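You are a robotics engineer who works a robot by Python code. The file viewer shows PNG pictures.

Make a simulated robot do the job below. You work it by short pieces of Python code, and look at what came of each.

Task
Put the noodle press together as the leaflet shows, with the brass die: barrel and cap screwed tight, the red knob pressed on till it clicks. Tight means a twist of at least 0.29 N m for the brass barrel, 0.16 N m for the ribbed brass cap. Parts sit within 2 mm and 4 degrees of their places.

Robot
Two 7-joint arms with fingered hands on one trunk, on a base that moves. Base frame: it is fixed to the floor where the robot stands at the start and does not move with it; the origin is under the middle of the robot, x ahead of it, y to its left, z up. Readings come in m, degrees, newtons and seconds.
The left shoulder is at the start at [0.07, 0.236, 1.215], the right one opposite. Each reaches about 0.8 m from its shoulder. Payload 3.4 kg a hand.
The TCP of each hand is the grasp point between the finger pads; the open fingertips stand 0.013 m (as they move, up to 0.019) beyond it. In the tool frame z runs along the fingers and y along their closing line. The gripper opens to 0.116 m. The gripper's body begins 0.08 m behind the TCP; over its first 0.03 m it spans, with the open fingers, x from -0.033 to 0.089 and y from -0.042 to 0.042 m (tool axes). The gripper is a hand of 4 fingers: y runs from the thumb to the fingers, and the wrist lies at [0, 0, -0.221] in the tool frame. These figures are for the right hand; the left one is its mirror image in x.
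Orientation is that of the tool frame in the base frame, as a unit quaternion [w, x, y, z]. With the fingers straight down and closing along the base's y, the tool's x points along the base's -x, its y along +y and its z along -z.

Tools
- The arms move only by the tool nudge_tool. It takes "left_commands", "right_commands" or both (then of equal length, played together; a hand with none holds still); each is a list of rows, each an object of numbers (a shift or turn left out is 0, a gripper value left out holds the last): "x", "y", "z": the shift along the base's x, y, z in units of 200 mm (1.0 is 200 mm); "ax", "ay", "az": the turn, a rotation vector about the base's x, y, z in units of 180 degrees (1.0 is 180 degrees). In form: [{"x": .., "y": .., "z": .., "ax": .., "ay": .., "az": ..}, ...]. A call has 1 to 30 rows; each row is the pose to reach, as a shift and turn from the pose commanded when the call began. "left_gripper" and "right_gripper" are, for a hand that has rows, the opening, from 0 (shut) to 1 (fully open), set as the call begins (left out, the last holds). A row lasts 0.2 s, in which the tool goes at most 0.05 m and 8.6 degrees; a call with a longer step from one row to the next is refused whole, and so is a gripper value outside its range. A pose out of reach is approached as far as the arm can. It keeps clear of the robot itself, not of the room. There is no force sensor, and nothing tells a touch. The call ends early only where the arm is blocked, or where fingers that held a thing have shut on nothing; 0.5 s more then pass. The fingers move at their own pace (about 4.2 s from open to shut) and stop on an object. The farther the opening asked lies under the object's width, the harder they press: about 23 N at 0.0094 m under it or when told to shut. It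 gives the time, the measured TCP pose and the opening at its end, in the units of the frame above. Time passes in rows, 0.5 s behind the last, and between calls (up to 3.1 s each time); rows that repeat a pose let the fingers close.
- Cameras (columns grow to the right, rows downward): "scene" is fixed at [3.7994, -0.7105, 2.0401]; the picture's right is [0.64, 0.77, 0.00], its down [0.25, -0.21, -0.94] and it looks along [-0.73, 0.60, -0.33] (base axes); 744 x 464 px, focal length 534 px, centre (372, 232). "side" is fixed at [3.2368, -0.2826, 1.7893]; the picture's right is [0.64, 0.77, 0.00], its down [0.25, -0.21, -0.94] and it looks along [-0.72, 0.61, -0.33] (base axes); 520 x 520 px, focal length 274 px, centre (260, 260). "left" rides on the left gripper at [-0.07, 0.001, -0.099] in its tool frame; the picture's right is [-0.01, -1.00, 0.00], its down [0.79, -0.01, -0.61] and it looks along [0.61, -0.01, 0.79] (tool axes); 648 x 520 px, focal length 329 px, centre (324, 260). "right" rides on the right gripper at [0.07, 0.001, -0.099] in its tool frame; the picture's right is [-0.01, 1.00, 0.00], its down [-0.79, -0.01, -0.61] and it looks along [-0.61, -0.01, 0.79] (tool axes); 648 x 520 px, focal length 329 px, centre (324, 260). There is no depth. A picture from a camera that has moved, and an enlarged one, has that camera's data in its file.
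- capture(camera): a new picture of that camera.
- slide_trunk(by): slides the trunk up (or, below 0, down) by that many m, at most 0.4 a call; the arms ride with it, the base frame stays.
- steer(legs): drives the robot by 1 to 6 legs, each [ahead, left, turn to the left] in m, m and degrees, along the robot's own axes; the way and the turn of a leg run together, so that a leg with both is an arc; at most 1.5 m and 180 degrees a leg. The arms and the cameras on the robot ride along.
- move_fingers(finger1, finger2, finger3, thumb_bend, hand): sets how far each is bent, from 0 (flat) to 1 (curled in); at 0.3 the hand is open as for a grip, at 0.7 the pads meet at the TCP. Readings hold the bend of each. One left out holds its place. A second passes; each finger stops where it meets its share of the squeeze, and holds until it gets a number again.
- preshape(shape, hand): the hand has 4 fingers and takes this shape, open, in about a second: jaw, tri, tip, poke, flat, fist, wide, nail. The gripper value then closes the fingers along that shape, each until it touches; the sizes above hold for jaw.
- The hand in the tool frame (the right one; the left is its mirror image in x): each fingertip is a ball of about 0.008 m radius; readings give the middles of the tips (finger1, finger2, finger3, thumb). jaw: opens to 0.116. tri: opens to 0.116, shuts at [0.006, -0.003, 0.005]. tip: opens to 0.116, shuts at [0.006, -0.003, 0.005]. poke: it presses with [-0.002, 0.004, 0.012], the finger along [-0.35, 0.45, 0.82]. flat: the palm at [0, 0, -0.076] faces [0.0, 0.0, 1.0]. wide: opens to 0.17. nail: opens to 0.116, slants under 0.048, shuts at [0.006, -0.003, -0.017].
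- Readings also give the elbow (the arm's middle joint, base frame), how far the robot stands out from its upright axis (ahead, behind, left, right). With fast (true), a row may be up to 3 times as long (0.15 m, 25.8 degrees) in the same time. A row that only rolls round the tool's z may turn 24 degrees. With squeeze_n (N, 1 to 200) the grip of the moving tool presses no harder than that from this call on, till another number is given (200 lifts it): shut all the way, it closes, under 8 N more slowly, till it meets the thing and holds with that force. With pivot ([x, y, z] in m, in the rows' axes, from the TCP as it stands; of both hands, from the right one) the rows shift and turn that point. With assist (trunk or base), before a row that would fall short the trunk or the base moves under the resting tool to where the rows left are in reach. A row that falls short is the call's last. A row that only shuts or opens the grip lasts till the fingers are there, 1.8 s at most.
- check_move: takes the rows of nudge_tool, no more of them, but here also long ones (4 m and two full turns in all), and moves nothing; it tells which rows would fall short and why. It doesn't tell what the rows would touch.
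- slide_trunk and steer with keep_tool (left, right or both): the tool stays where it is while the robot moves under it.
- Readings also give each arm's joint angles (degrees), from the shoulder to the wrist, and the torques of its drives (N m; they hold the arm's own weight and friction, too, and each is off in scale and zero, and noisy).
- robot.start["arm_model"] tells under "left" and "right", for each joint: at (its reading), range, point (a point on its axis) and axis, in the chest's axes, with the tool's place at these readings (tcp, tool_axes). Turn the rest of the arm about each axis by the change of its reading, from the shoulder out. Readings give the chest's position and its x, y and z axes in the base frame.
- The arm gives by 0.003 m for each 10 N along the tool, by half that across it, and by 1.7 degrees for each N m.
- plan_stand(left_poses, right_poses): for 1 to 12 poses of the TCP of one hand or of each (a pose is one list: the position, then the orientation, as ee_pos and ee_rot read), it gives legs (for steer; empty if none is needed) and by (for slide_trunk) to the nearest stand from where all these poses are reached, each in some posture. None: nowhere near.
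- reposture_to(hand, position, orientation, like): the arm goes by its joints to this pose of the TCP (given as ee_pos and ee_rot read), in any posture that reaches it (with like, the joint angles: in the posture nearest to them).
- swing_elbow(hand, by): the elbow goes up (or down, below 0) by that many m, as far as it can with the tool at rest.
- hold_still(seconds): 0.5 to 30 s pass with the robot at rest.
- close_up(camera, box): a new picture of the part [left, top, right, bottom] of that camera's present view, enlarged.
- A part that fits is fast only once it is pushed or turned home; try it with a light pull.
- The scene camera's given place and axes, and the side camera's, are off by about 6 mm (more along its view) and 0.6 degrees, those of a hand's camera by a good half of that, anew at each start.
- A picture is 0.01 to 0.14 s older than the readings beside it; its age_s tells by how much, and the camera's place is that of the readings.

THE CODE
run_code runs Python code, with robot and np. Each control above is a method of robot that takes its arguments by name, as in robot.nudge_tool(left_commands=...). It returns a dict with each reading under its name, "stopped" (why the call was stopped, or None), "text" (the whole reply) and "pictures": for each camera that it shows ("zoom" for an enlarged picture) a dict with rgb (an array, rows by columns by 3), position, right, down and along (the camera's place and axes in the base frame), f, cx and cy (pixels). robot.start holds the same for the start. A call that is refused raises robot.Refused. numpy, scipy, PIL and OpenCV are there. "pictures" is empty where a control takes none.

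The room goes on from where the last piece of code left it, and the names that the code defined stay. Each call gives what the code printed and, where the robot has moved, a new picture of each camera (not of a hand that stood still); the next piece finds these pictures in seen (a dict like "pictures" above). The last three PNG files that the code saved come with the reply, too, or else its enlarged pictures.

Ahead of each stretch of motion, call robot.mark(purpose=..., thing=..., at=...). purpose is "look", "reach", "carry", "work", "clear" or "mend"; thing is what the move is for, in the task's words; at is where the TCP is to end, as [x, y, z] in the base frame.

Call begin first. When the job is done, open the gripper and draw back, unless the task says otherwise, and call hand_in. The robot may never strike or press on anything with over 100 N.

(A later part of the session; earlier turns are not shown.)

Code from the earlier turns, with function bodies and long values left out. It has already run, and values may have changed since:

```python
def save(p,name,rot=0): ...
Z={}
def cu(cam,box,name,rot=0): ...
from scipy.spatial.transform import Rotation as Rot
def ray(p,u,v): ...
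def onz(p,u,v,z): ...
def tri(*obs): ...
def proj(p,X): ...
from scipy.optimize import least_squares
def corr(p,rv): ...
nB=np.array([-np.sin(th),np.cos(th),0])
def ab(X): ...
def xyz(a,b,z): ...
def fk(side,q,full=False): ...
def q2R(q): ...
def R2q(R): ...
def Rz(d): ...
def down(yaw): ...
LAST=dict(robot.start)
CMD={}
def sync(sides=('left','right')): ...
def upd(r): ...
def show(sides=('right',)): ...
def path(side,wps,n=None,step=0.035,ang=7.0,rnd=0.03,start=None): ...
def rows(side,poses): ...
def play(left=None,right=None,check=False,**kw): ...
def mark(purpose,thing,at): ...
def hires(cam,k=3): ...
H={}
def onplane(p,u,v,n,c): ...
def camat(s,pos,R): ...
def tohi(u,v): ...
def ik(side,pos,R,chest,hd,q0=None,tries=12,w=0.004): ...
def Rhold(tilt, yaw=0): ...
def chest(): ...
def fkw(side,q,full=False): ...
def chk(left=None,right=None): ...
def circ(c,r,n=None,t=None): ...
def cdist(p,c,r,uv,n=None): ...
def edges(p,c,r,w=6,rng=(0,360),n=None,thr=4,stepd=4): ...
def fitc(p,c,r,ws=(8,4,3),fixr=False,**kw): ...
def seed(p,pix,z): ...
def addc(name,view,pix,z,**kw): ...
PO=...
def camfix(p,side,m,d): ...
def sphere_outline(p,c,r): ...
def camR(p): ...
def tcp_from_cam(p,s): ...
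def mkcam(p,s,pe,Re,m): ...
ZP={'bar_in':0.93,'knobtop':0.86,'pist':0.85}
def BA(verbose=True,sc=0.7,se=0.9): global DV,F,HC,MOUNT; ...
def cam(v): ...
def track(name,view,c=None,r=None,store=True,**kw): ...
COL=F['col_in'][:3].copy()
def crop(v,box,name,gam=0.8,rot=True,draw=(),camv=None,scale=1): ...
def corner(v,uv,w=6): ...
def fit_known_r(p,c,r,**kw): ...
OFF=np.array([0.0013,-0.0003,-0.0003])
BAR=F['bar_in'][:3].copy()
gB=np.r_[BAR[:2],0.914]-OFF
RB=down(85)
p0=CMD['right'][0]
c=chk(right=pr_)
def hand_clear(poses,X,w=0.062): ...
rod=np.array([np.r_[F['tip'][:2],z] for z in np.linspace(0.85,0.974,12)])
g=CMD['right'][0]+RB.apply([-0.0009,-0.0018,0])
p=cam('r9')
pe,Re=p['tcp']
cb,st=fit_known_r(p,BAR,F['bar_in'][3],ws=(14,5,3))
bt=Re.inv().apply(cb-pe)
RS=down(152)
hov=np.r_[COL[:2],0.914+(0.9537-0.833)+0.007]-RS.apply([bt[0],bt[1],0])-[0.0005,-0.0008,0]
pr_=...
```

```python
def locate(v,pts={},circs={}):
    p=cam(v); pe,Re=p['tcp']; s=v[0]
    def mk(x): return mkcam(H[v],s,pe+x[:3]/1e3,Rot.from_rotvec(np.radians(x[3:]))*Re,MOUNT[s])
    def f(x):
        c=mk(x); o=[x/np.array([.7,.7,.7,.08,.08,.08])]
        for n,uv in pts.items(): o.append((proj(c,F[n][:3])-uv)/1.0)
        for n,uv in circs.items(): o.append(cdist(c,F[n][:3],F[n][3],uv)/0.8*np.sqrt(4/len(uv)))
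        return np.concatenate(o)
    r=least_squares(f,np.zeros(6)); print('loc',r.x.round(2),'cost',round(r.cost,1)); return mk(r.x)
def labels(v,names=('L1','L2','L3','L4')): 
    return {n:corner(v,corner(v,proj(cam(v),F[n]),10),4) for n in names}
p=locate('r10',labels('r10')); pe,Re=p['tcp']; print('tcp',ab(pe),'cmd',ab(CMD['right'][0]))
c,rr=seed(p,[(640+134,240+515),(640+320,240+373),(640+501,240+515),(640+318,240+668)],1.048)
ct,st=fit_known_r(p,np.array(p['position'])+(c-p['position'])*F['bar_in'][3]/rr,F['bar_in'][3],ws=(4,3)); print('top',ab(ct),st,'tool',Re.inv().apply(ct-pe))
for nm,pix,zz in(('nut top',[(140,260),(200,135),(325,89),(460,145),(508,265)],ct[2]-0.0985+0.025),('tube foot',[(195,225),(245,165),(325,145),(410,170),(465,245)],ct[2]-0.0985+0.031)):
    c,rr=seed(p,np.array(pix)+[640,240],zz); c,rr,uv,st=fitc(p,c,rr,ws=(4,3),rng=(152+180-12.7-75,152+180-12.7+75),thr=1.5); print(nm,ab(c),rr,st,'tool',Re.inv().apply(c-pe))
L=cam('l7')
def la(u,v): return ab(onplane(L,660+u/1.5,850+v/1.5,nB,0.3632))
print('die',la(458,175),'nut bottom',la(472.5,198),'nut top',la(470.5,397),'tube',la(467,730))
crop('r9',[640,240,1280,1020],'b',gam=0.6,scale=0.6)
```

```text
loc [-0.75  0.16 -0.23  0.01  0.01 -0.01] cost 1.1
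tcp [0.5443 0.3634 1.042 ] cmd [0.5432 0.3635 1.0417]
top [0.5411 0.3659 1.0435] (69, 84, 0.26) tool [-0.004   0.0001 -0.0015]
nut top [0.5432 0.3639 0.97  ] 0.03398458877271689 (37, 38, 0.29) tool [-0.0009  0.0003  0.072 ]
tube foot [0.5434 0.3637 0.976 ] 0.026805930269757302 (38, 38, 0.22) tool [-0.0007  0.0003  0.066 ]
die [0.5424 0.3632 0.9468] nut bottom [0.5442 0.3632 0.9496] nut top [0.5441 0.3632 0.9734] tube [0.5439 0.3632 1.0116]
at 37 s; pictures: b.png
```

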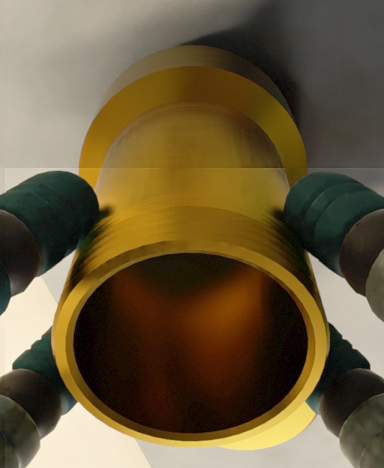

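```python
p0=CMD['right'][0]; d=xyz(-0.0016,-0.0004,0)
pr_=[(p0+d*f+[0,0,-z],RS) for f,z in((0.8,0.0007),(1,0.003),(1,0.0055),(1,0.008),(1,0.010))]
r=play(right=pr_); print(LAST['right_fingertips'])
def lz(name='a',box=[250,270,394,386]):
    p=robot.close_up(camera='left',box=box)['pictures']['zoom']; save(p,name+'.png'); Z[name]=p; return p
lz()
```

```text
t 38.2 stopped None
right [0.4511 0.4733 1.0339] err mm [ 2.5 -0.   2.2] rot err [0.14 0.08 0.12] w 0.034 
  q [106.5, 67.3, -86.7, 110.9, 102.9, -104.6, -160.1] 
  tq [8.84, -2.04, 5.55, -1.6, 0.26, -0.36, -0.11]
[[0.0189, 0.0241, 0.0039], [-0.0194, 0.0252, 0.0042], [-0.019, -0.025, 0.0045], [0.0187, -0.0225, 0.004]]
at 38 s; pictures: scene, right, side, a.png
```

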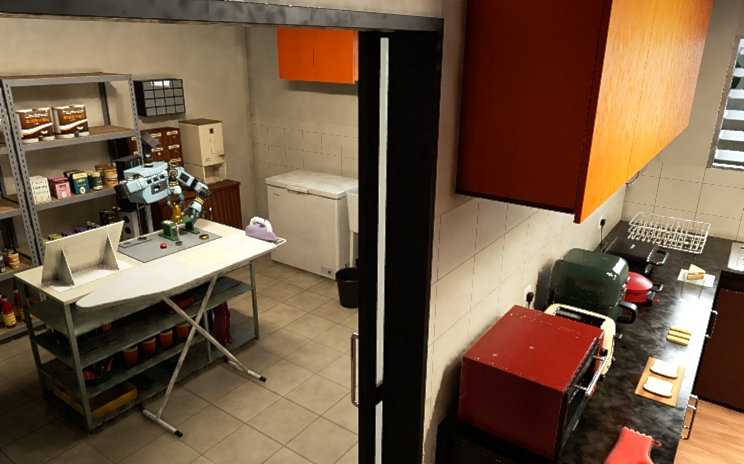

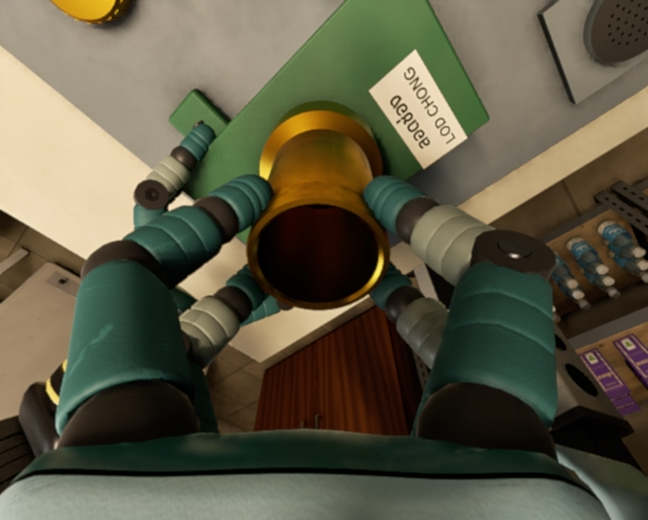

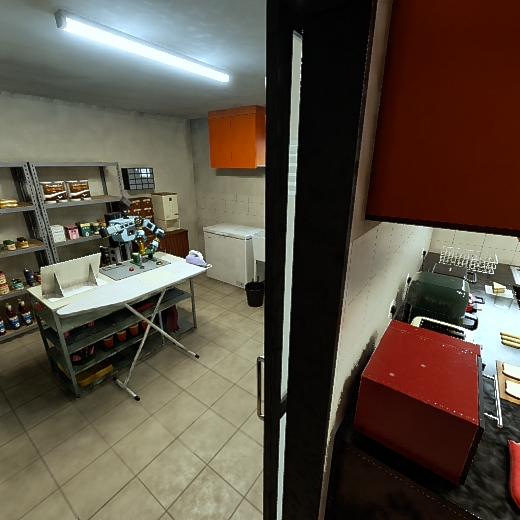

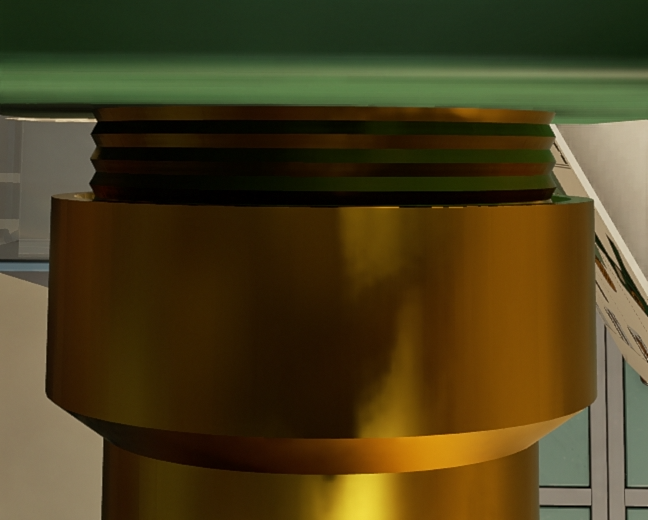

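```python
def yaw_of(R): x=R.apply([-1,0,0]); return np.degrees(np.arctan2(x[1],x[0]))
def turn(deg,drop,tool_axis=(0,0),per=15,n=None,**kw):
    p0,R0=CMD['right']; ax=p0+R0.apply([tool_axis[0],tool_axis[1],0])
    n=n or int(np.ceil(abs(deg)/per)); ps=[]
    for i in range(1,n+1):
        f=i/n; Q=Rz(-deg*f); ps.append((ax+Q.apply(p0-ax)-[0,0,drop*f],Q*R0))
    rw=rows('right',ps)
    for i,w in enumerate(rw): w.update(ax=0.,ay=0.,az=-deg*(i+1)/n/180)
    r=robot.nudge_tool(right_commands=rw,**kw); upd(r); CMD['right']=ps[-1]; show()
    if r['stopped']: print(r['text'])
    print(LAST['right_fingertips'],'\n left tq',LAST['left_joint torques'])
    return r
print(LAST['left_joint torques'])
mark('work','brass barrel',CMD['right'][0]-[0,0,0.004])
try: r=turn(180,0.0015,(-0.001,0.0003))
except robot.Refused as e:
    print(e); r=turn(180,0.0015,(-0.001,0.0003),per=8.2)
lz()
```

```text
[12.52, -6.32, 4.47, 3.94, 1.46, -2.17, 0.11]
t 41.2 stopped None
right [0.4485 0.4733 1.033 ] err mm [ 2.  -0.4  2.8] rot err [-0.11 -0.44  0.23] w 0.0342 
  q [112.5, 67.4, -93.6, 111.8, 104.0, -102.4, 20.1] 
  tq [6.74, -2.51, 4.09, -0.01, 1.47, -0.49, 0.0]
[[0.0189, 0.0241, 0.0039], [-0.0194, 0.0252, 0.0042], [-0.019, -0.025, 0.0045], [0.0187, -0.0225, 0.004]] 
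 left tq [12.38, -5.94, 4.46, 4.34, 1.46, -2.51, 0.09]
at 41 s; pictures: scene, right, side, a.png
```

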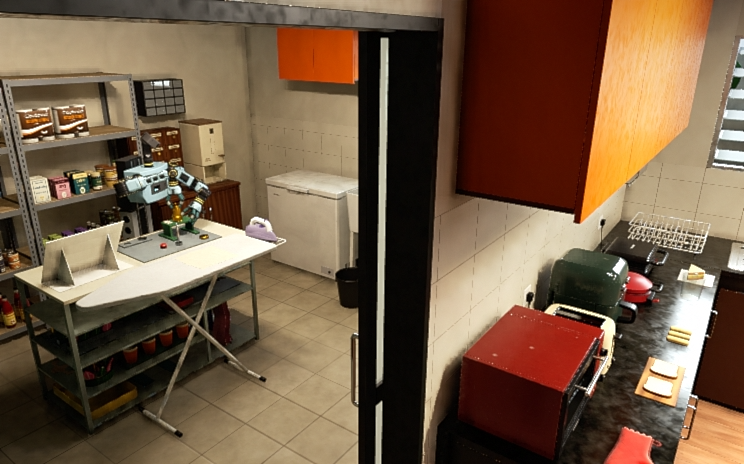

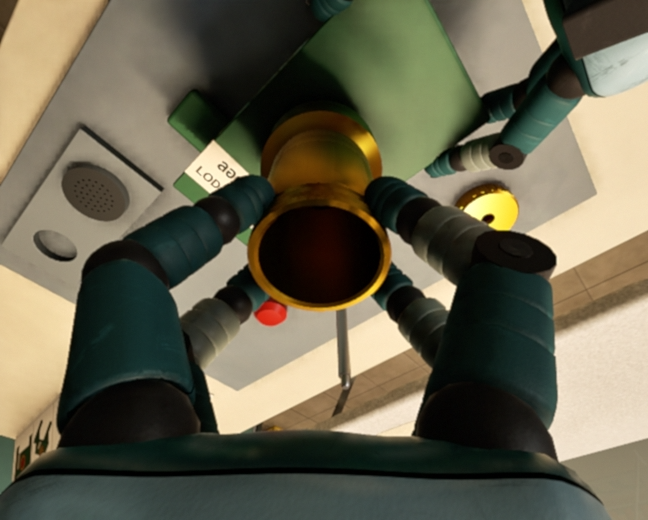

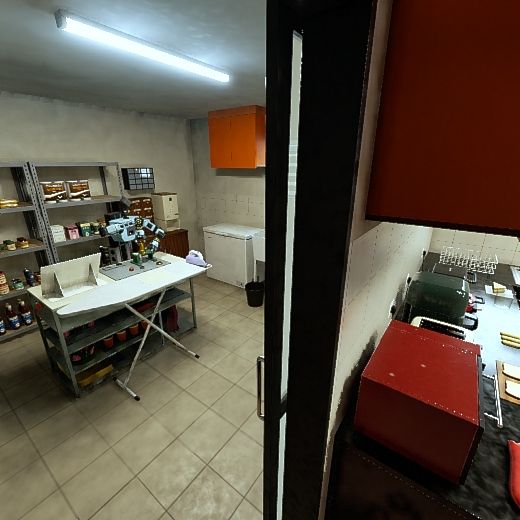

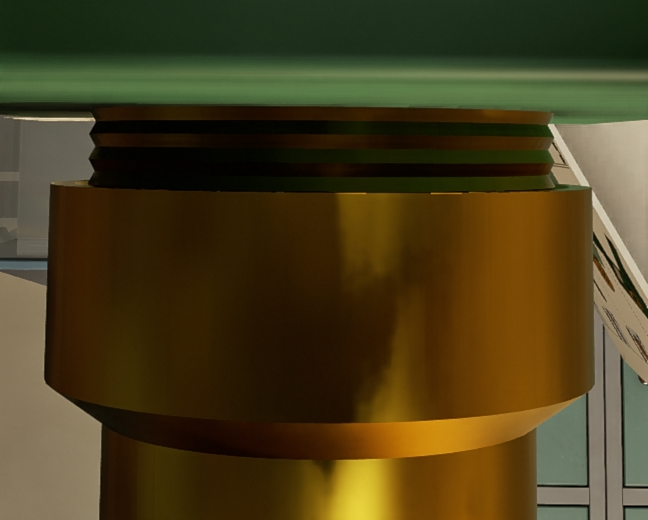

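```python
def side_force(side='right',zero=(0.0,0.05)):
    q=LAST[side+'_joint angles']; tq=np.array(LAST[side+'_joint torques']); p,R,P=fk(side,q,True); Rh=Rz(chest()[1])
    J=np.array([Rh.apply(np.cross(a,p-o)) for o,a in P])
    return np.r_[np.linalg.solve(J[4:6,:2],tq[4:6]-zero),0]
Fh=side_force(); print(Fh)
def turn(deg,drop,tool_axis=(0,0),per=15,n=None,shift=np.zeros(3),**kw):
    p0,R0=CMD['right']; ax=p0+R0.apply([tool_axis[0],tool_axis[1],0])
    n=n or int(np.ceil(abs(deg)/per)); ps=[]
    for i in range(1,n+1):
        f=i/n; Q=Rz(-deg*f); ps.append((ax+Q.apply(p0-ax)-[0,0,drop*f]+shift*f,Q*R0))
    rw=rows('right',ps)
    for i,w in enumerate(rw): w.update(ax=0.,ay=0.,az=-deg*(i+1)/n/180)
    r=robot.nudge_tool(right_commands=rw,**kw); upd(r); CMD['right']=ps[-1]; show()
    if r['stopped']: print(r['text'])
    print('  side force',side_force().round(1),' left tq',LAST['left_joint torques'])
    return r
r=turn(90,0.0003,(-0.0007,0.0003),shift=-Fh*0.00008)
if LAST['right_joint torques'][6]<0.2 and not r['stopped']:
    r=turn(55,0.0004,(-0.0007,0.0003),shift=-side_force()*0.00005)
lz()
```

```text
[-7.0652 -1.4976  0.    ]
t 43.0 stopped None
right [0.4494 0.4748 1.0332] err mm [1.5 0.3 3.3] rot err [-0.2  -0.12  0.36] w 0.0342 
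  q [115.6, 66.8, -97.9, 111.0, 104.9, -101.2, 109.3] 
  tq [7.72, -1.86, 4.34, -1.57, 0.11, -0.43, -0.03]
  side force [-0.8 -2.1  0. ]  left tq [12.39, -5.78, 4.3, 4.36, 1.41, -1.92, 0.11]
t 44.4 stopped None
right [0.4514 0.4731 1.0316] err mm [ 2.9 -1.2  2.1] rot err [-0.38  0.55  0.11] w 0.0342 
  q [116.9, 66.7, -99.4, 110.5, 105.6, -100.8, 164.0] 
  tq [8.17, -2.42, 5.16, -1.96, 0.07, -0.57, -0.03]
  side force [-0.8 -2.7  0. ]  left tq [12.59, -6.21, 4.43, 4.06, 1.42, -2.11, 0.07]
at 44 s; pictures: scene, right, side, a.png
```

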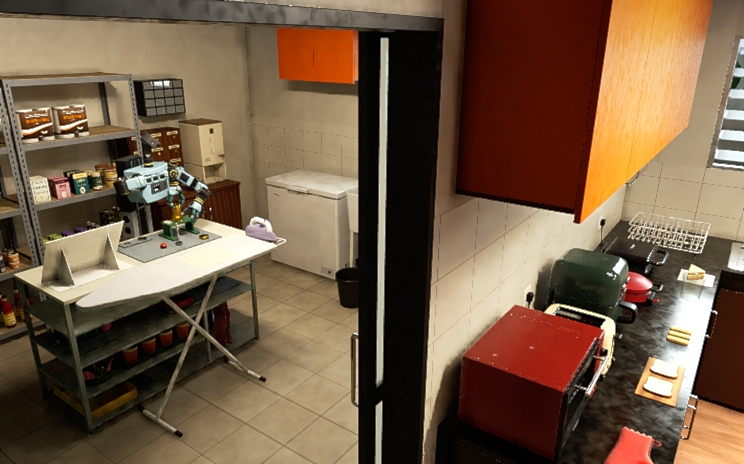

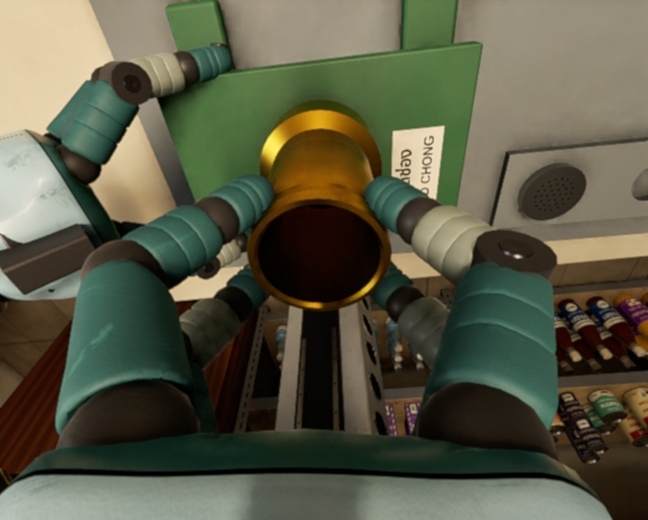

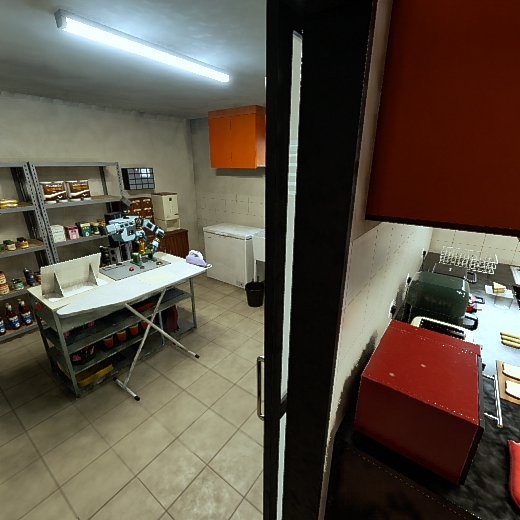

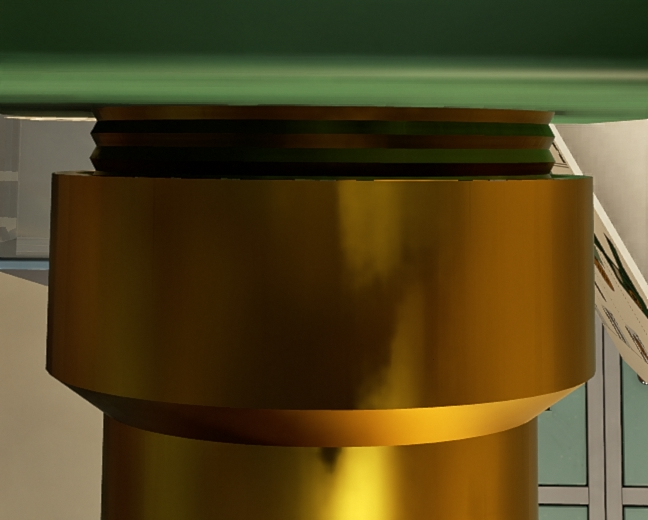

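```python
mark('reach','brass barrel',CMD['right'][0]-[0,0,0.006])
r=play(right=[CMD['right']],right_gripper=0.5)
r=turn(-325,0.006,(0,0),per=22)
H['r11']=hires('right'); p=locate('r11',labels('r11')); pe,Re=p['tcp']; e=Re.inv().apply(np.r_[COL[:2],pe[2]]-pe); print('axis in tool',e,'tcp',ab(pe),'cmd',ab(CMD['right'][0]))
lz()
```

```text
t 45.6 stopped None
right [0.4502 0.4736 1.0289] err mm [ 1.7 -0.7 -0.6] rot err [-0.26  0.44  0.11] w 0.0584 
  q [116.6, 66.8, -99.6, 110.9, 105.3, -100.5, 164.2] 
  tq [9.2, -3.81, 5.68, -2.13, -0.04, 0.05, -0.11]
t 49.2 stopped None
right [0.4505 0.474  1.0244] err mm [ 2.  -0.3  0.9] rot err [-0.14  0.39  0.12] w 0.0584 
  q [105.6, 67.6, -87.7, 111.5, 102.1, -103.3, -160.1] 
  tq [8.81, -1.52, 5.89, -1.23, -0.02, 0.03, -0.14]
  side force [ 0.1 -0.1  0. ]  left tq [12.3, -6.19, 4.36, 4.24, 1.6, -2.06, 0.11]
loc [-1.47 -0.19 -0.65  0.    0.02 -0.03] cost 4.3
axis in tool [ 0.0002  0.0001 -0.    ] tcp [0.5419 0.3632 1.0242] cmd [0.5418 0.3641 1.0235]
at 49 s; pictures: scene, right, side, a.png
```

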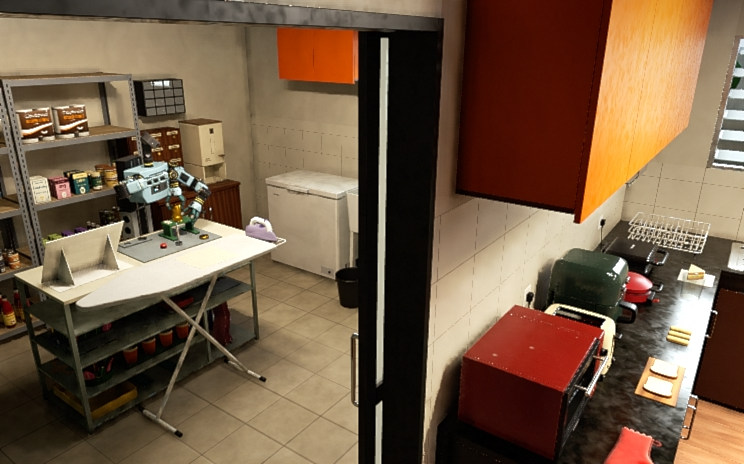

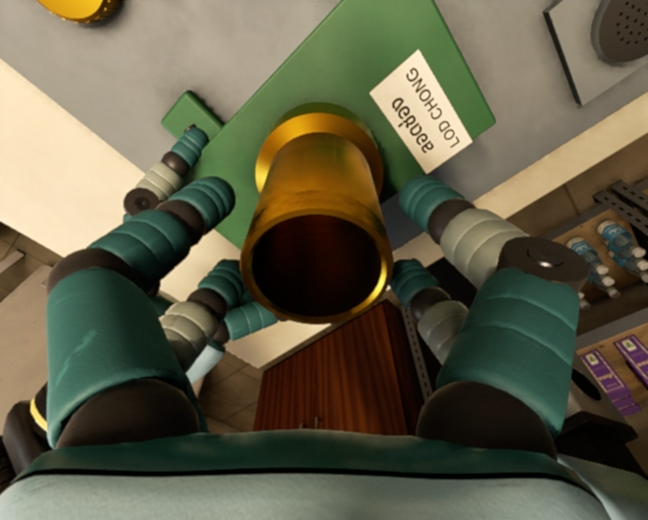

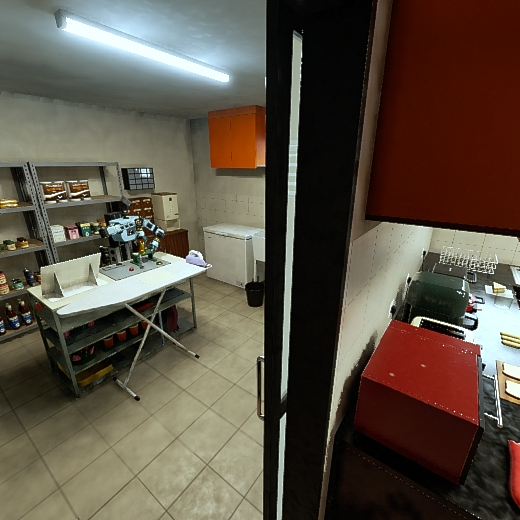

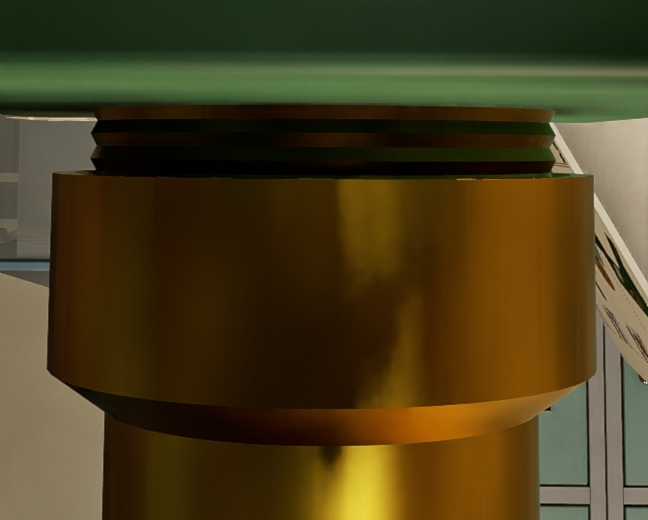

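```python
mark('work','brass barrel',CMD['right'][0]-[0,0,0.003])
r=play(right=[CMD['right']],right_gripper=0.0,squeeze_n=16); print(LAST['right_fingertips'])
def nut_v():
    p=robot.close_up(camera='left',box=[250,270,394,386])['pictures']['zoom']; g=np.asarray(p['rgb']).astype(float)[122:215,60:84]; s=(g[...,0]-g[...,2]).mean(1); d=np.diff(s); i=np.argmax(d); w=np.maximum(d[max(i-2,0):i+3],0)
    return round(122+1+float((w*np.arange(max(i-2,0),i+3)).sum()/w.sum()),2)
print('nut',nut_v())
for k in range(4):
    r=turn(81,0.003*81/360+(0.0005 if k==0 else 0),(0,0),per=14,shift=-side_force()*0.00005); print('nut',nut_v())
    if LAST['right_joint torques'][6]>0.12 or r['stopped']: break
lz()
```

```text
t 51.6 stopped None
right [0.4505 0.4741 1.024 ] err mm [ 2.  -0.2  0.5] rot err [-0.14  0.39  0.12] w 0.0362 
  q [105.5, 67.6, -87.7, 111.5, 102.1, -103.2, -160.1] 
  tq [9.5, -1.65, 6.01, -2.28, -0.29, -0.05, -0.08]
[[0.0194, 0.0238, 0.004], [-0.0193, 0.025, 0.0039], [-0.0192, -0.0246, 0.0041], [0.0188, -0.0255, 0.0042]]
nut 170.82
t 53.4 stopped None
right [0.4489 0.4731 1.0229] err mm [ 0.4 -1.2  0.6] rot err [0.35 0.11 0.2 ] w 0.0362 
  q [108.9, 68.2, -91.6, 112.1, 102.8, -101.5, -79.3] 
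  tq [8.56, -1.47, 4.48, -1.77, 0.08, -0.71, -0.04]
  side force [-0.9 -3.3  0. ]  left tq [12.2, -5.47, 4.5, 4.2, 1.35, -2.04, 0.06]
nut 165.05
t 55.1 stopped None
right [0.4495 0.4726 1.0214] err mm [ 1.  -1.9 -0.2] rot err [ 0.1  -0.12 -0.1 ] w 0.0363 
  q [110.4, 67.7, -93.4, 112.0, 102.8, -101.2, 2.0] 
  tq [7.63, -2.76, 5.21, -1.44, 0.3, 0.2, -0.03]
  side force [-1.3  0.9  0. ]  left tq [12.5, -6.78, 4.45, 4.34, 1.55, -2.13, 0.06]
nut 160.18
t 57.0 stopped None
right [0.4495 0.4735 1.0213] err mm [ 0.9 -0.9  0.3] rot err [-0.16  0.    0.03] w 0.0359 
  q [114.4, 67.4, -98.1, 111.8, 103.9, -100.0, 82.4] 
  tq [8.69, -3.06, 5.11, -1.56, 0.31, 0.25, -0.04]
  side force [-1.3  1.1  0. ]  left tq [12.55, -6.69, 4.44, 4.31, 1.52, -2.11, 0.08]
nut 156.76
t 58.8 stopped None
right [0.448  0.4733 1.0208] err mm [-0.6 -1.1  0.5] rot err [-0.34 -0.02  0.15] w 0.0359 
  q [115.7, 67.5, -99.7, 112.0, 104.2, -99.5, 163.3] 
  tq [7.66, -3.36, 5.04, -1.09, 0.54, -0.4, 0.0]
  side force [-2.7 -1.6  0. ]  left tq [12.59, -5.88, 4.47, 4.26, 1.37, -2.26, 0.09]
nut 150.86
at 59 s; pictures: scene, right, side, a.png
```

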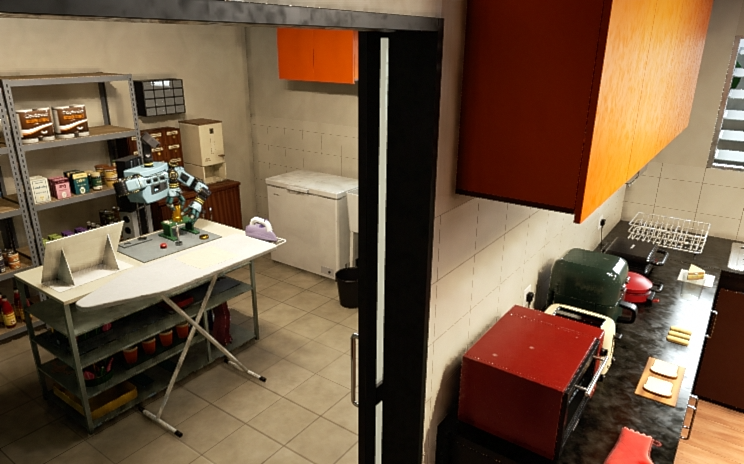

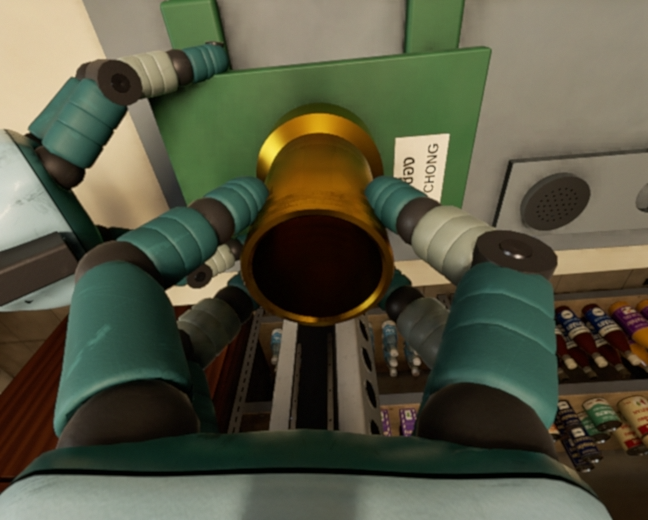

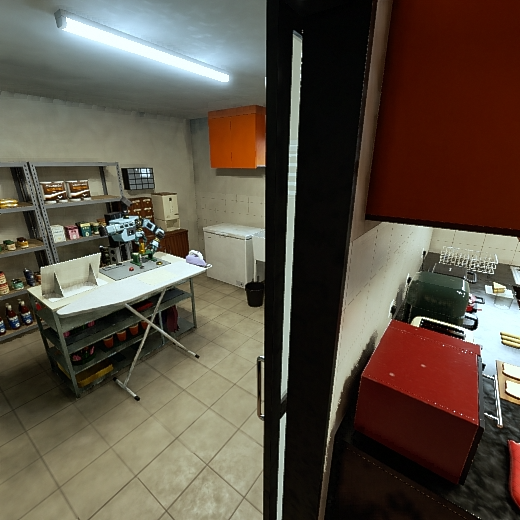

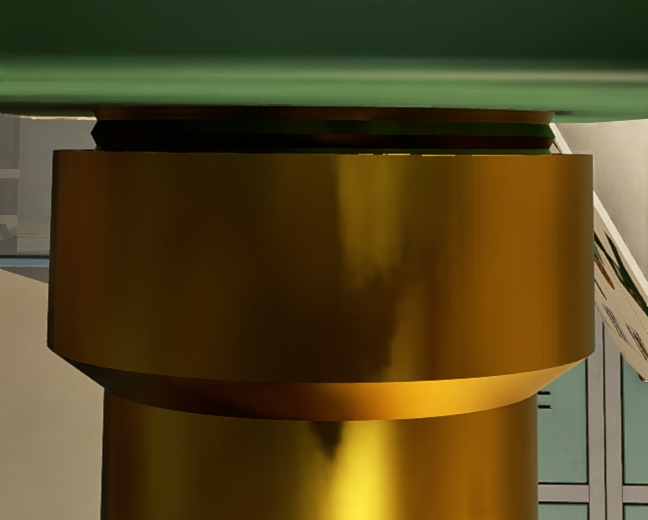

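```python
mark('reach','brass barrel',CMD['right'][0])
r=play(right=[CMD['right']],right_gripper=0.48)
r=turn(-324,0.0,(0,0),per=22)
mark('work','brass barrel',CMD['right'][0]-[0,0,0.002])
r=play(right=[CMD['right']],right_gripper=0.0,squeeze_n=16); print(LAST['right_fingertips'])
print('nut',nut_v())
for k in range(4):
    r=turn(81,0.003*81/360,(0,0),per=14,shift=-side_force()*0.00005); print('nut',nut_v())
    if LAST['right_joint torques'][6]>0.12 or r['stopped']: break
lz()
```

```text
t 59.8 stopped None
right [0.45   0.4729 1.0198] err mm [ 1.4 -1.5 -0.5] rot err [-0.35  0.09  0.15] w 0.0561 
  q [115.5, 67.4, -99.7, 111.9, 104.3, -99.4, 163.3] 
  tq [8.94, -3.69, 5.8, -2.02, -0.02, 0.04, -0.09]
t 63.5 stopped None
right [0.4464 0.4731 1.0193] err mm [-2.2 -1.3 -1. ] rot err [-0.11  0.5   0.23] w 0.0554 
  q [104.8, 67.8, -87.2, 111.9, 101.9, -103.1, -160.0] 
  tq [8.74, -1.97, 5.59, -1.88, -0.01, 0.02, -0.06]
  side force [ 0.  -0.1  0. ]  left tq [12.35, -6.18, 4.31, 4.2, 1.49, -2.03, 0.11]
t 65.2 stopped None
right [0.4491 0.4727 1.0198] err mm [ 0.5 -1.7 -0.5] rot err [-0.11  0.5   0.23] w 0.0365 
  q [104.8, 67.8, -87.2, 111.8, 101.9, -103.2, -160.0] 
  tq [9.53, -1.06, 5.78, -1.25, 0.01, -0.36, -0.09]
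[[0.0193, 0.0241, 0.0043], [-0.0191, 0.0251, 0.0051], [-0.0186, -0.0252, 0.0056], [0.0193, -0.0258, 0.0033]]
nut 150.76
t 67.0 stopped None
right [0.4495 0.4732 1.0205] err mm [ 0.9 -1.3  0.9] rot err [ 0.28  0.2  -0.06] w 0.0363 
  q [106.4, 68.2, -89.2, 112.3, 102.0, -102.0, -78.8] 
  tq [9.08, -1.21, 5.6, -1.02, 0.42, -0.48, -0.03]
  side force [-2.3 -2.1  0. ]  left tq [12.05, -5.25, 4.37, 4.39, 1.33, -2.31, 0.16]
nut 145.59
t 68.9 stopped None
right [0.4501 0.4741 1.0195] err mm [ 1.3 -0.5  0.6] rot err [ 0.2  -0.36  0.13] w 0.0362 
  q [110.3, 68.2, -93.8, 112.6, 102.4, -100.5, 1.8] 
  tq [8.03, -1.94, 4.87, -0.99, 0.56, -0.43, -0.03]
  side force [-2.9 -1.8  0. ]  left tq [12.33, -5.88, 4.4, 4.12, 1.42, -2.17, 0.11]
nut 139.88
t 70.7 stopped None
right [0.4507 0.4734 1.0182] err mm [ 1.8 -1.3 -0.1] rot err [-0.24 -0.08  0.11] w 0.0361 
  q [112.1, 67.5, -96.0, 111.9, 103.1, -100.4, 82.6] 
  tq [9.4, -3.07, 6.44, -2.0, 0.21, 0.31, -0.03]
  side force [-0.8  1.3  0. ]  left tq [12.25, -6.16, 4.4, 4.53, 1.56, -2.19, 0.13]
nut 134.05
t 72.6 stopped None
right [0.4485 0.473  1.0172] err mm [-0.4 -1.6 -0.4] rot err [-0.36  0.2   2.1 ] w 0.0366 
  q [115.5, 67.3, -100.3, 112.0, 104.1, -99.0, 161.2] 
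  tq [8.38, -1.74, 5.49, -3.64, -0.45, 0.56, 1.14]
  side force [2.4 2.  0. ]  left tq [12.18, -5.74, 4.39, 4.78, 1.64, -1.85, 0.09]
nut 131.91
at 73 s; pictures: scene, right, side, a.png
```

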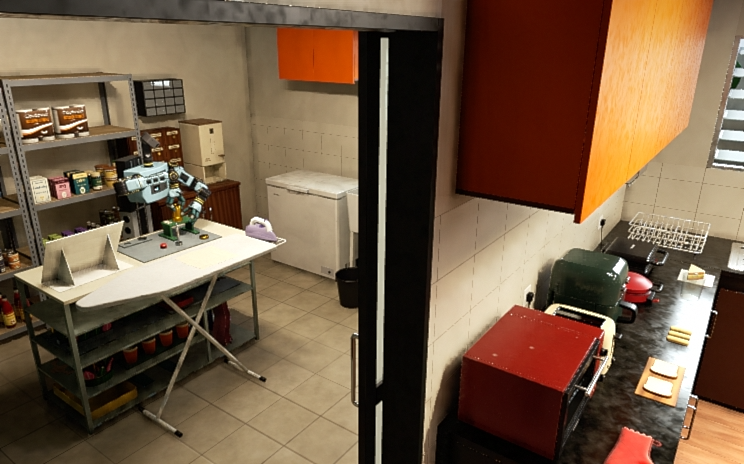

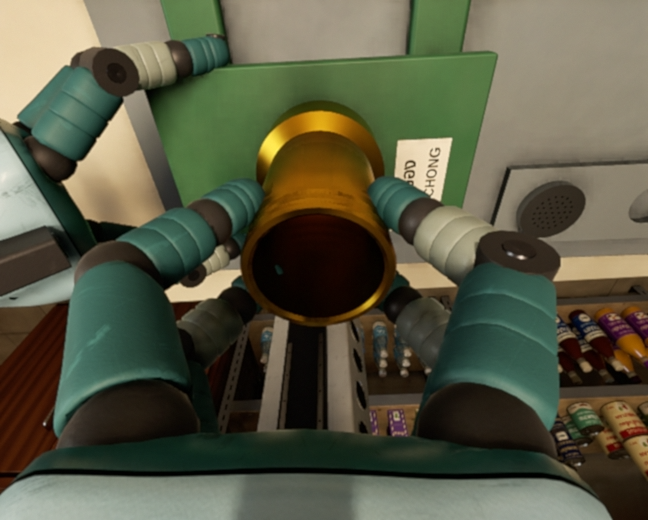

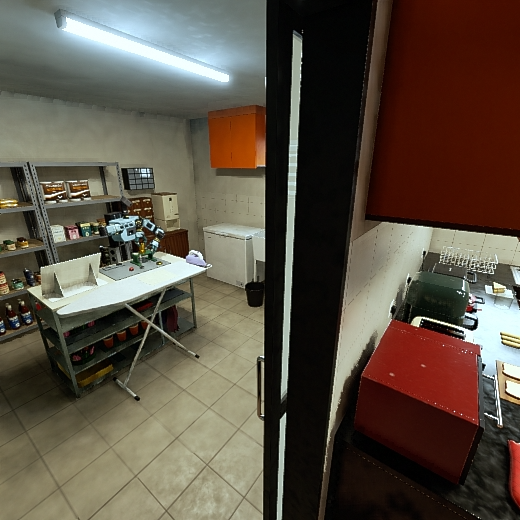

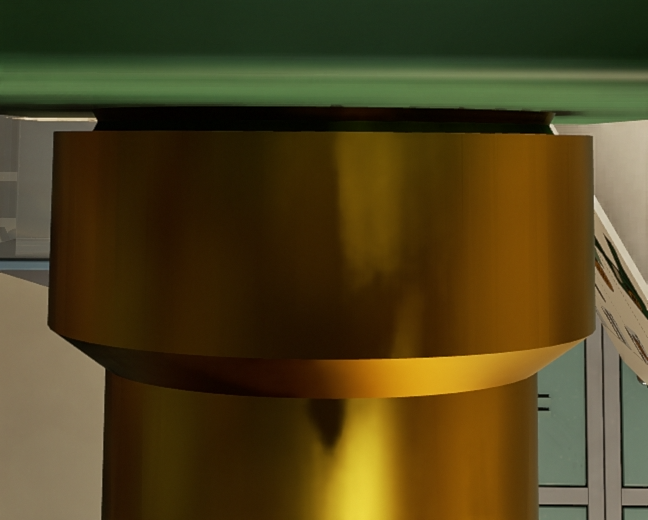

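```python
mark('clear','brass barrel',CMD['right'][0]+[0,0,0.05])
r=robot.preshape(shape='tri',hand='right'); upd(r); show(); print(LAST['right_fingertips'])
print('nut',nut_v())
RP=down(-80); TRI=np.array([0.006,-0.003,0])
gP=np.r_[F['tip'][:2],0.952]-RP.apply(TRI)-[0.0008,-0.001,0]
p0=CMD['right'][0]
pr_=path('right',[(p0+[0,0,0.052],down(-158)),(np.r_[0.45*p0[:2]+0.55*gP[:2],1.068],down(-122)),(np.r_[gP[:2],1.03],down(-88)),(np.r_[gP[:2],1.0],RP)],rnd=0.03,step=0.03)
c=chk(right=pr_); print(len(pr_),c)
if c.startswith('every'):
    mark('reach','plunger',gP)
    r=play(right=pr_,right_gripper=0.36); print(LAST['right_fingertips'])
    H['r12']=hires('right'); crop('r12',[640,240,1280,1020],'b',gam=0.7)
```

```text
t 73.5 stopped None
right [0.4495 0.4747 1.0163] err mm [ 0.6  0.1 -1.3] rot err [-0.37  0.32  0.15] w 0.1135 
  q [115.5, 67.3, -100.4, 111.9, 104.1, -98.9, 163.2] 
  tq [9.49, -2.43, 5.52, -1.6, 0.0, 0.03, -0.11]
[[0.0196, 0.062, 0.0058], [-0.0194, 0.0637, 0.0047], [-0.0194, -0.0635, 0.0047], [0.0175, -0.0652, 0.0046]]
nut 131.89
15 every row is in reach
t 77.1 stopped None
right [0.634  0.3947 0.9998] err mm [ 2.3 -1.3 -0.2] rot err [-0.13 -0.34  0.14] w 0.0422 
  q [107.1, 61.4, -99.5, 67.9, 95.0, -98.0, 32.6] 
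  tq [11.91, -3.32, 5.31, -1.35, 0.09, 0.06, -0.08]
[[0.0189, 0.029, 0.0054], [-0.0191, 0.0293, 0.0045], [-0.0196, -0.0292, 0.0044], [0.0178, -0.0286, 0.0045]]
at 77 s; pictures: scene, right, side, b.png
```

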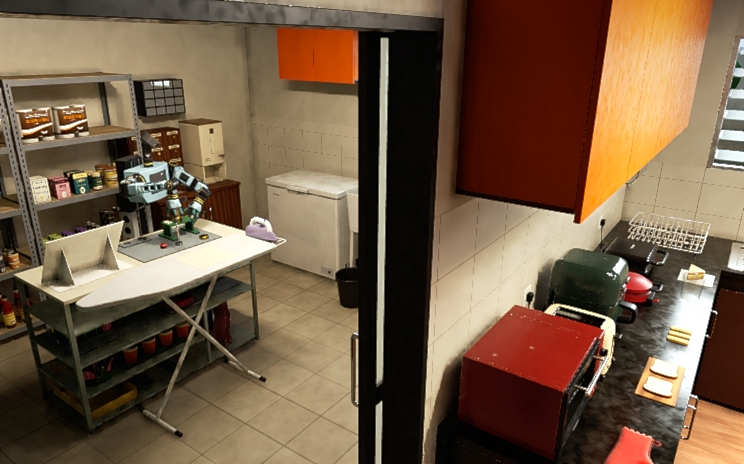

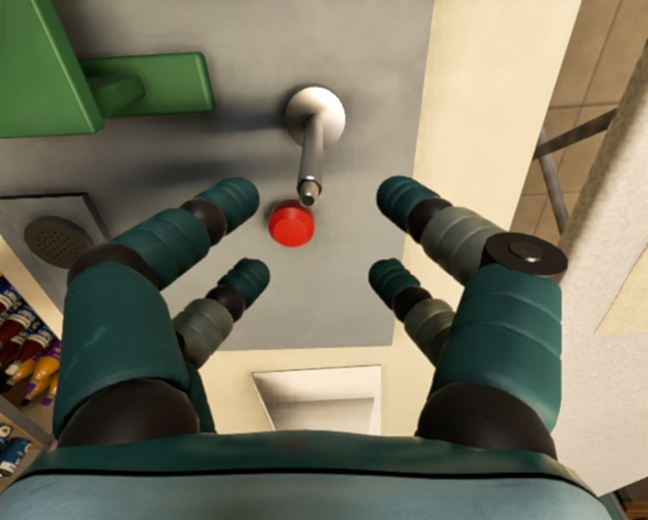

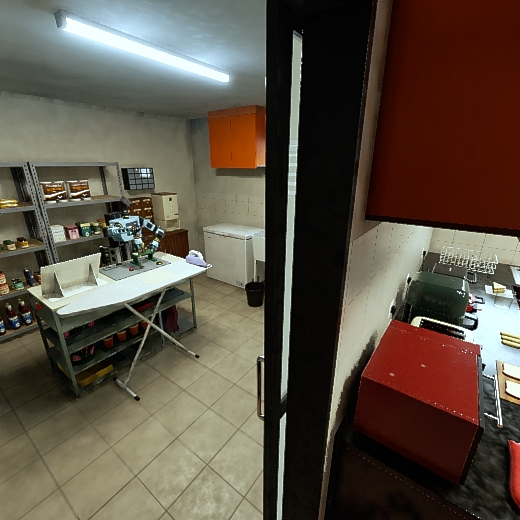

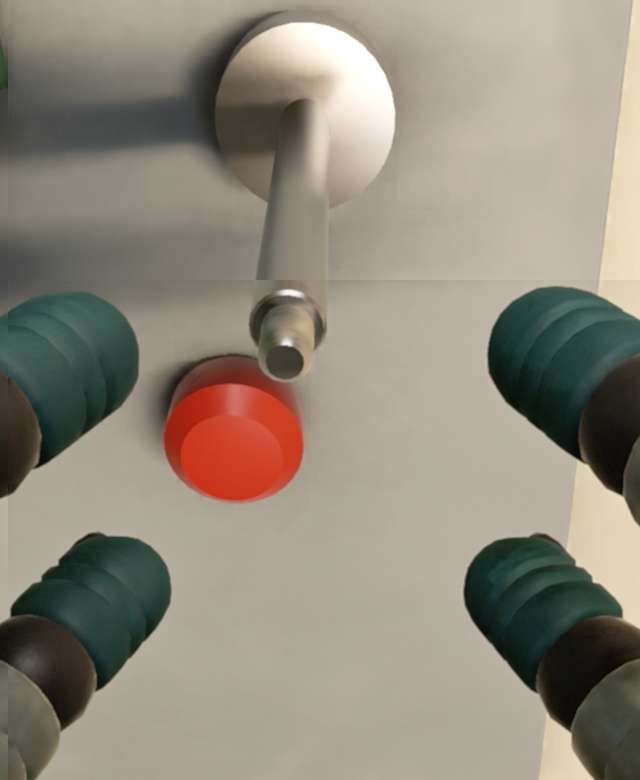

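```python
PO[('tip','r12')]=(640+286,240+361)
track('knobtop','r12',ws=(10,4,3),thr=1.2); track('pist','r12',ws=(10,4,3),thr=1.5); ZP.pop('pist',None)
BA(False)
for n in('tip','pist','knobtop'): print(n,ab(F[n][:3]),F[n][3:])
pe,Re=HC['r12']['tcp']; e=Re.inv().apply(F['tip']-pe); print('tip in tool',e)
g=CMD['right'][0]+RP.apply([e[0]-0.0187,e[1],0]); g[2]=0.952
p0=CMD['right'][0]
r=play(right=path('right',[(np.r_[g[:2],0.975],RP),(g,RP)],n=5),right_gripper=0.24); print(LAST['right_fingertips'])
H['r13']=hires('right'); p=cam('r13'); pe,Re=p['tcp']
crop('r13',[740,300,1180,800],'b',gam=0.8,scale=1.6,draw=[circ(F['tip'],0.0028)[::6],circ(F['pist'][:3],F['pist'][3])[::2]])
print('tip in tool',Re.inv().apply(F['tip']-pe))
```

```text
knobtop r12 [0.6735 0.1622 0.8586] 0.01503 (79, 90, 0.24)
pist r12 [0.701  0.2531 0.85  ] 0.02195 (78, 81, 0.26)
cost 36.8 mount r [ 2.58  1.88 -3.19  0.28  0.06 -0.08] [0.3  0.31 0.77 0.06 0.07 0.07] 
 mount l [ 0.23 -1.88  0.64 -0.1   0.02  0.1 ] [0.43 0.42 0.77 0.11 0.12 0.11] tip [0.13 0.08]
tip [0.7007 0.2526 0.9739] []
pist [0.7007 0.253  0.849 ] [0.022]
knobtop [0.6731 0.1623 0.8583] [0.015]
tip in tool [ 0.0066 -0.0047  0.027 ]
t 78.9 stopped None
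right [0.6306 0.3816 0.9525] err mm [ 1.4 -1.6  0.5] rot err [-0.13 -0.34  0.07] w 0.0271 
  q [102.0, 65.6, -100.0, 72.5, 94.0, -92.1, 33.0] 
  tq [11.6, -2.49, 5.86, -0.77, 0.02, -0.01, -0.05]
[[0.0185, 0.0219, 0.0052], [-0.0189, 0.0219, 0.0044], [-0.019, -0.0224, 0.0048], [0.0181, -0.022, 0.005]]
tip in tool [ 0.0193  0.0013 -0.0211]
at 79 s; pictures: scene, right, side, b.png
```

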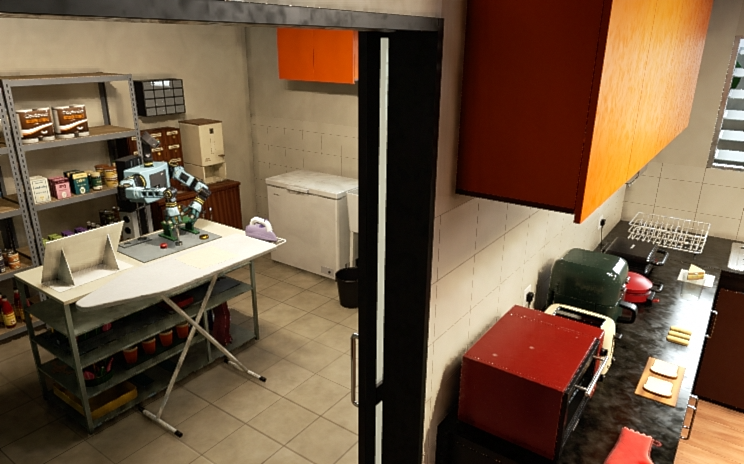

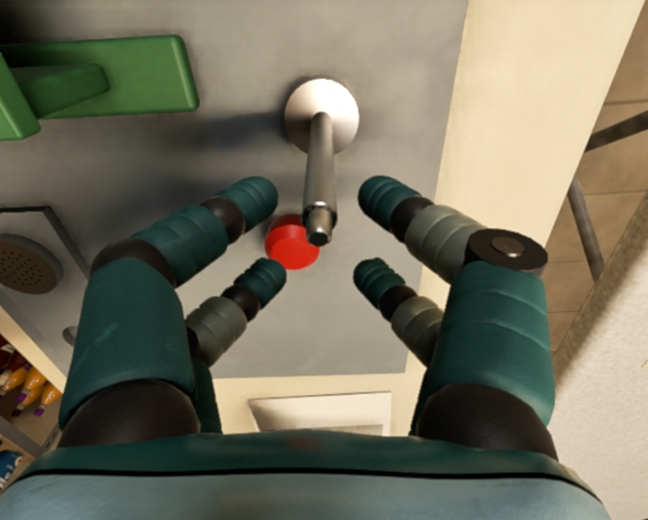

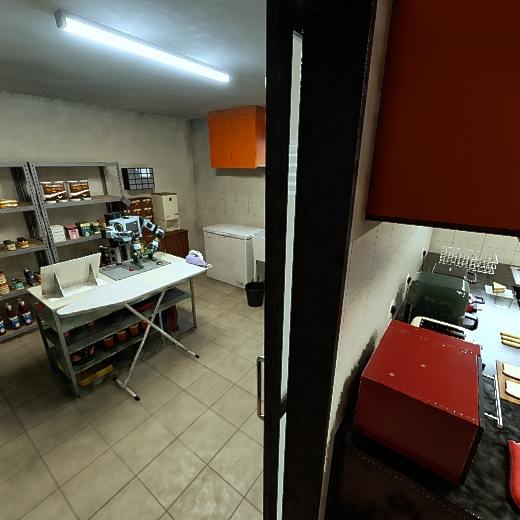

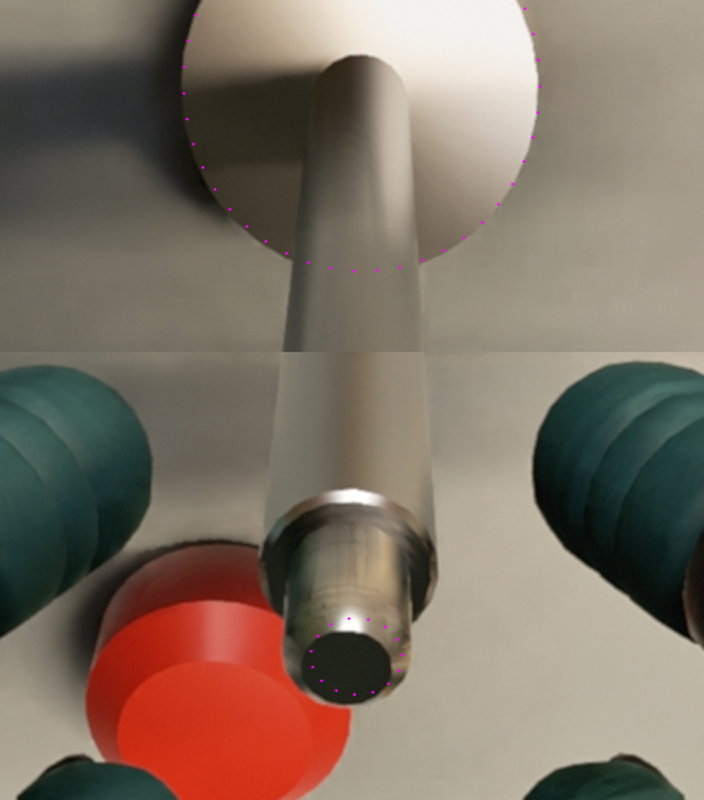

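```python
r=play(right=[CMD['right']],right_gripper=0.0,squeeze_n=14); print(LAST['right_fingertips'],LAST['right_bend'])
H['r14']=hires('right'); crop('r14',[740,200,1180,900],'b',gam=0.8,scale=1.2)
cu('scene',[150,200,210,255],'s')
```

```text
t 80.9 stopped None
right [0.6307 0.3819 0.9522] err mm [ 1.5 -1.3  0.2] rot err [-0.13 -0.34  0.23] w 0.0042 
  q [102.0, 65.6, -100.0, 72.5, 93.9, -92.1, 33.0] 
  tq [11.98, -2.01, 5.99, -1.04, 0.05, 0.07, -0.06]
[[0.0192, 0.0111, 0.0052], [-0.0186, 0.0058, 0.0041], [-0.0186, -0.0051, 0.0044], [0.0177, -0.0103, 0.0043]] [0.67, 0.71, 0.71, 0.68]
at 81 s; pictures: scene, right, side, b.png, s.png
```

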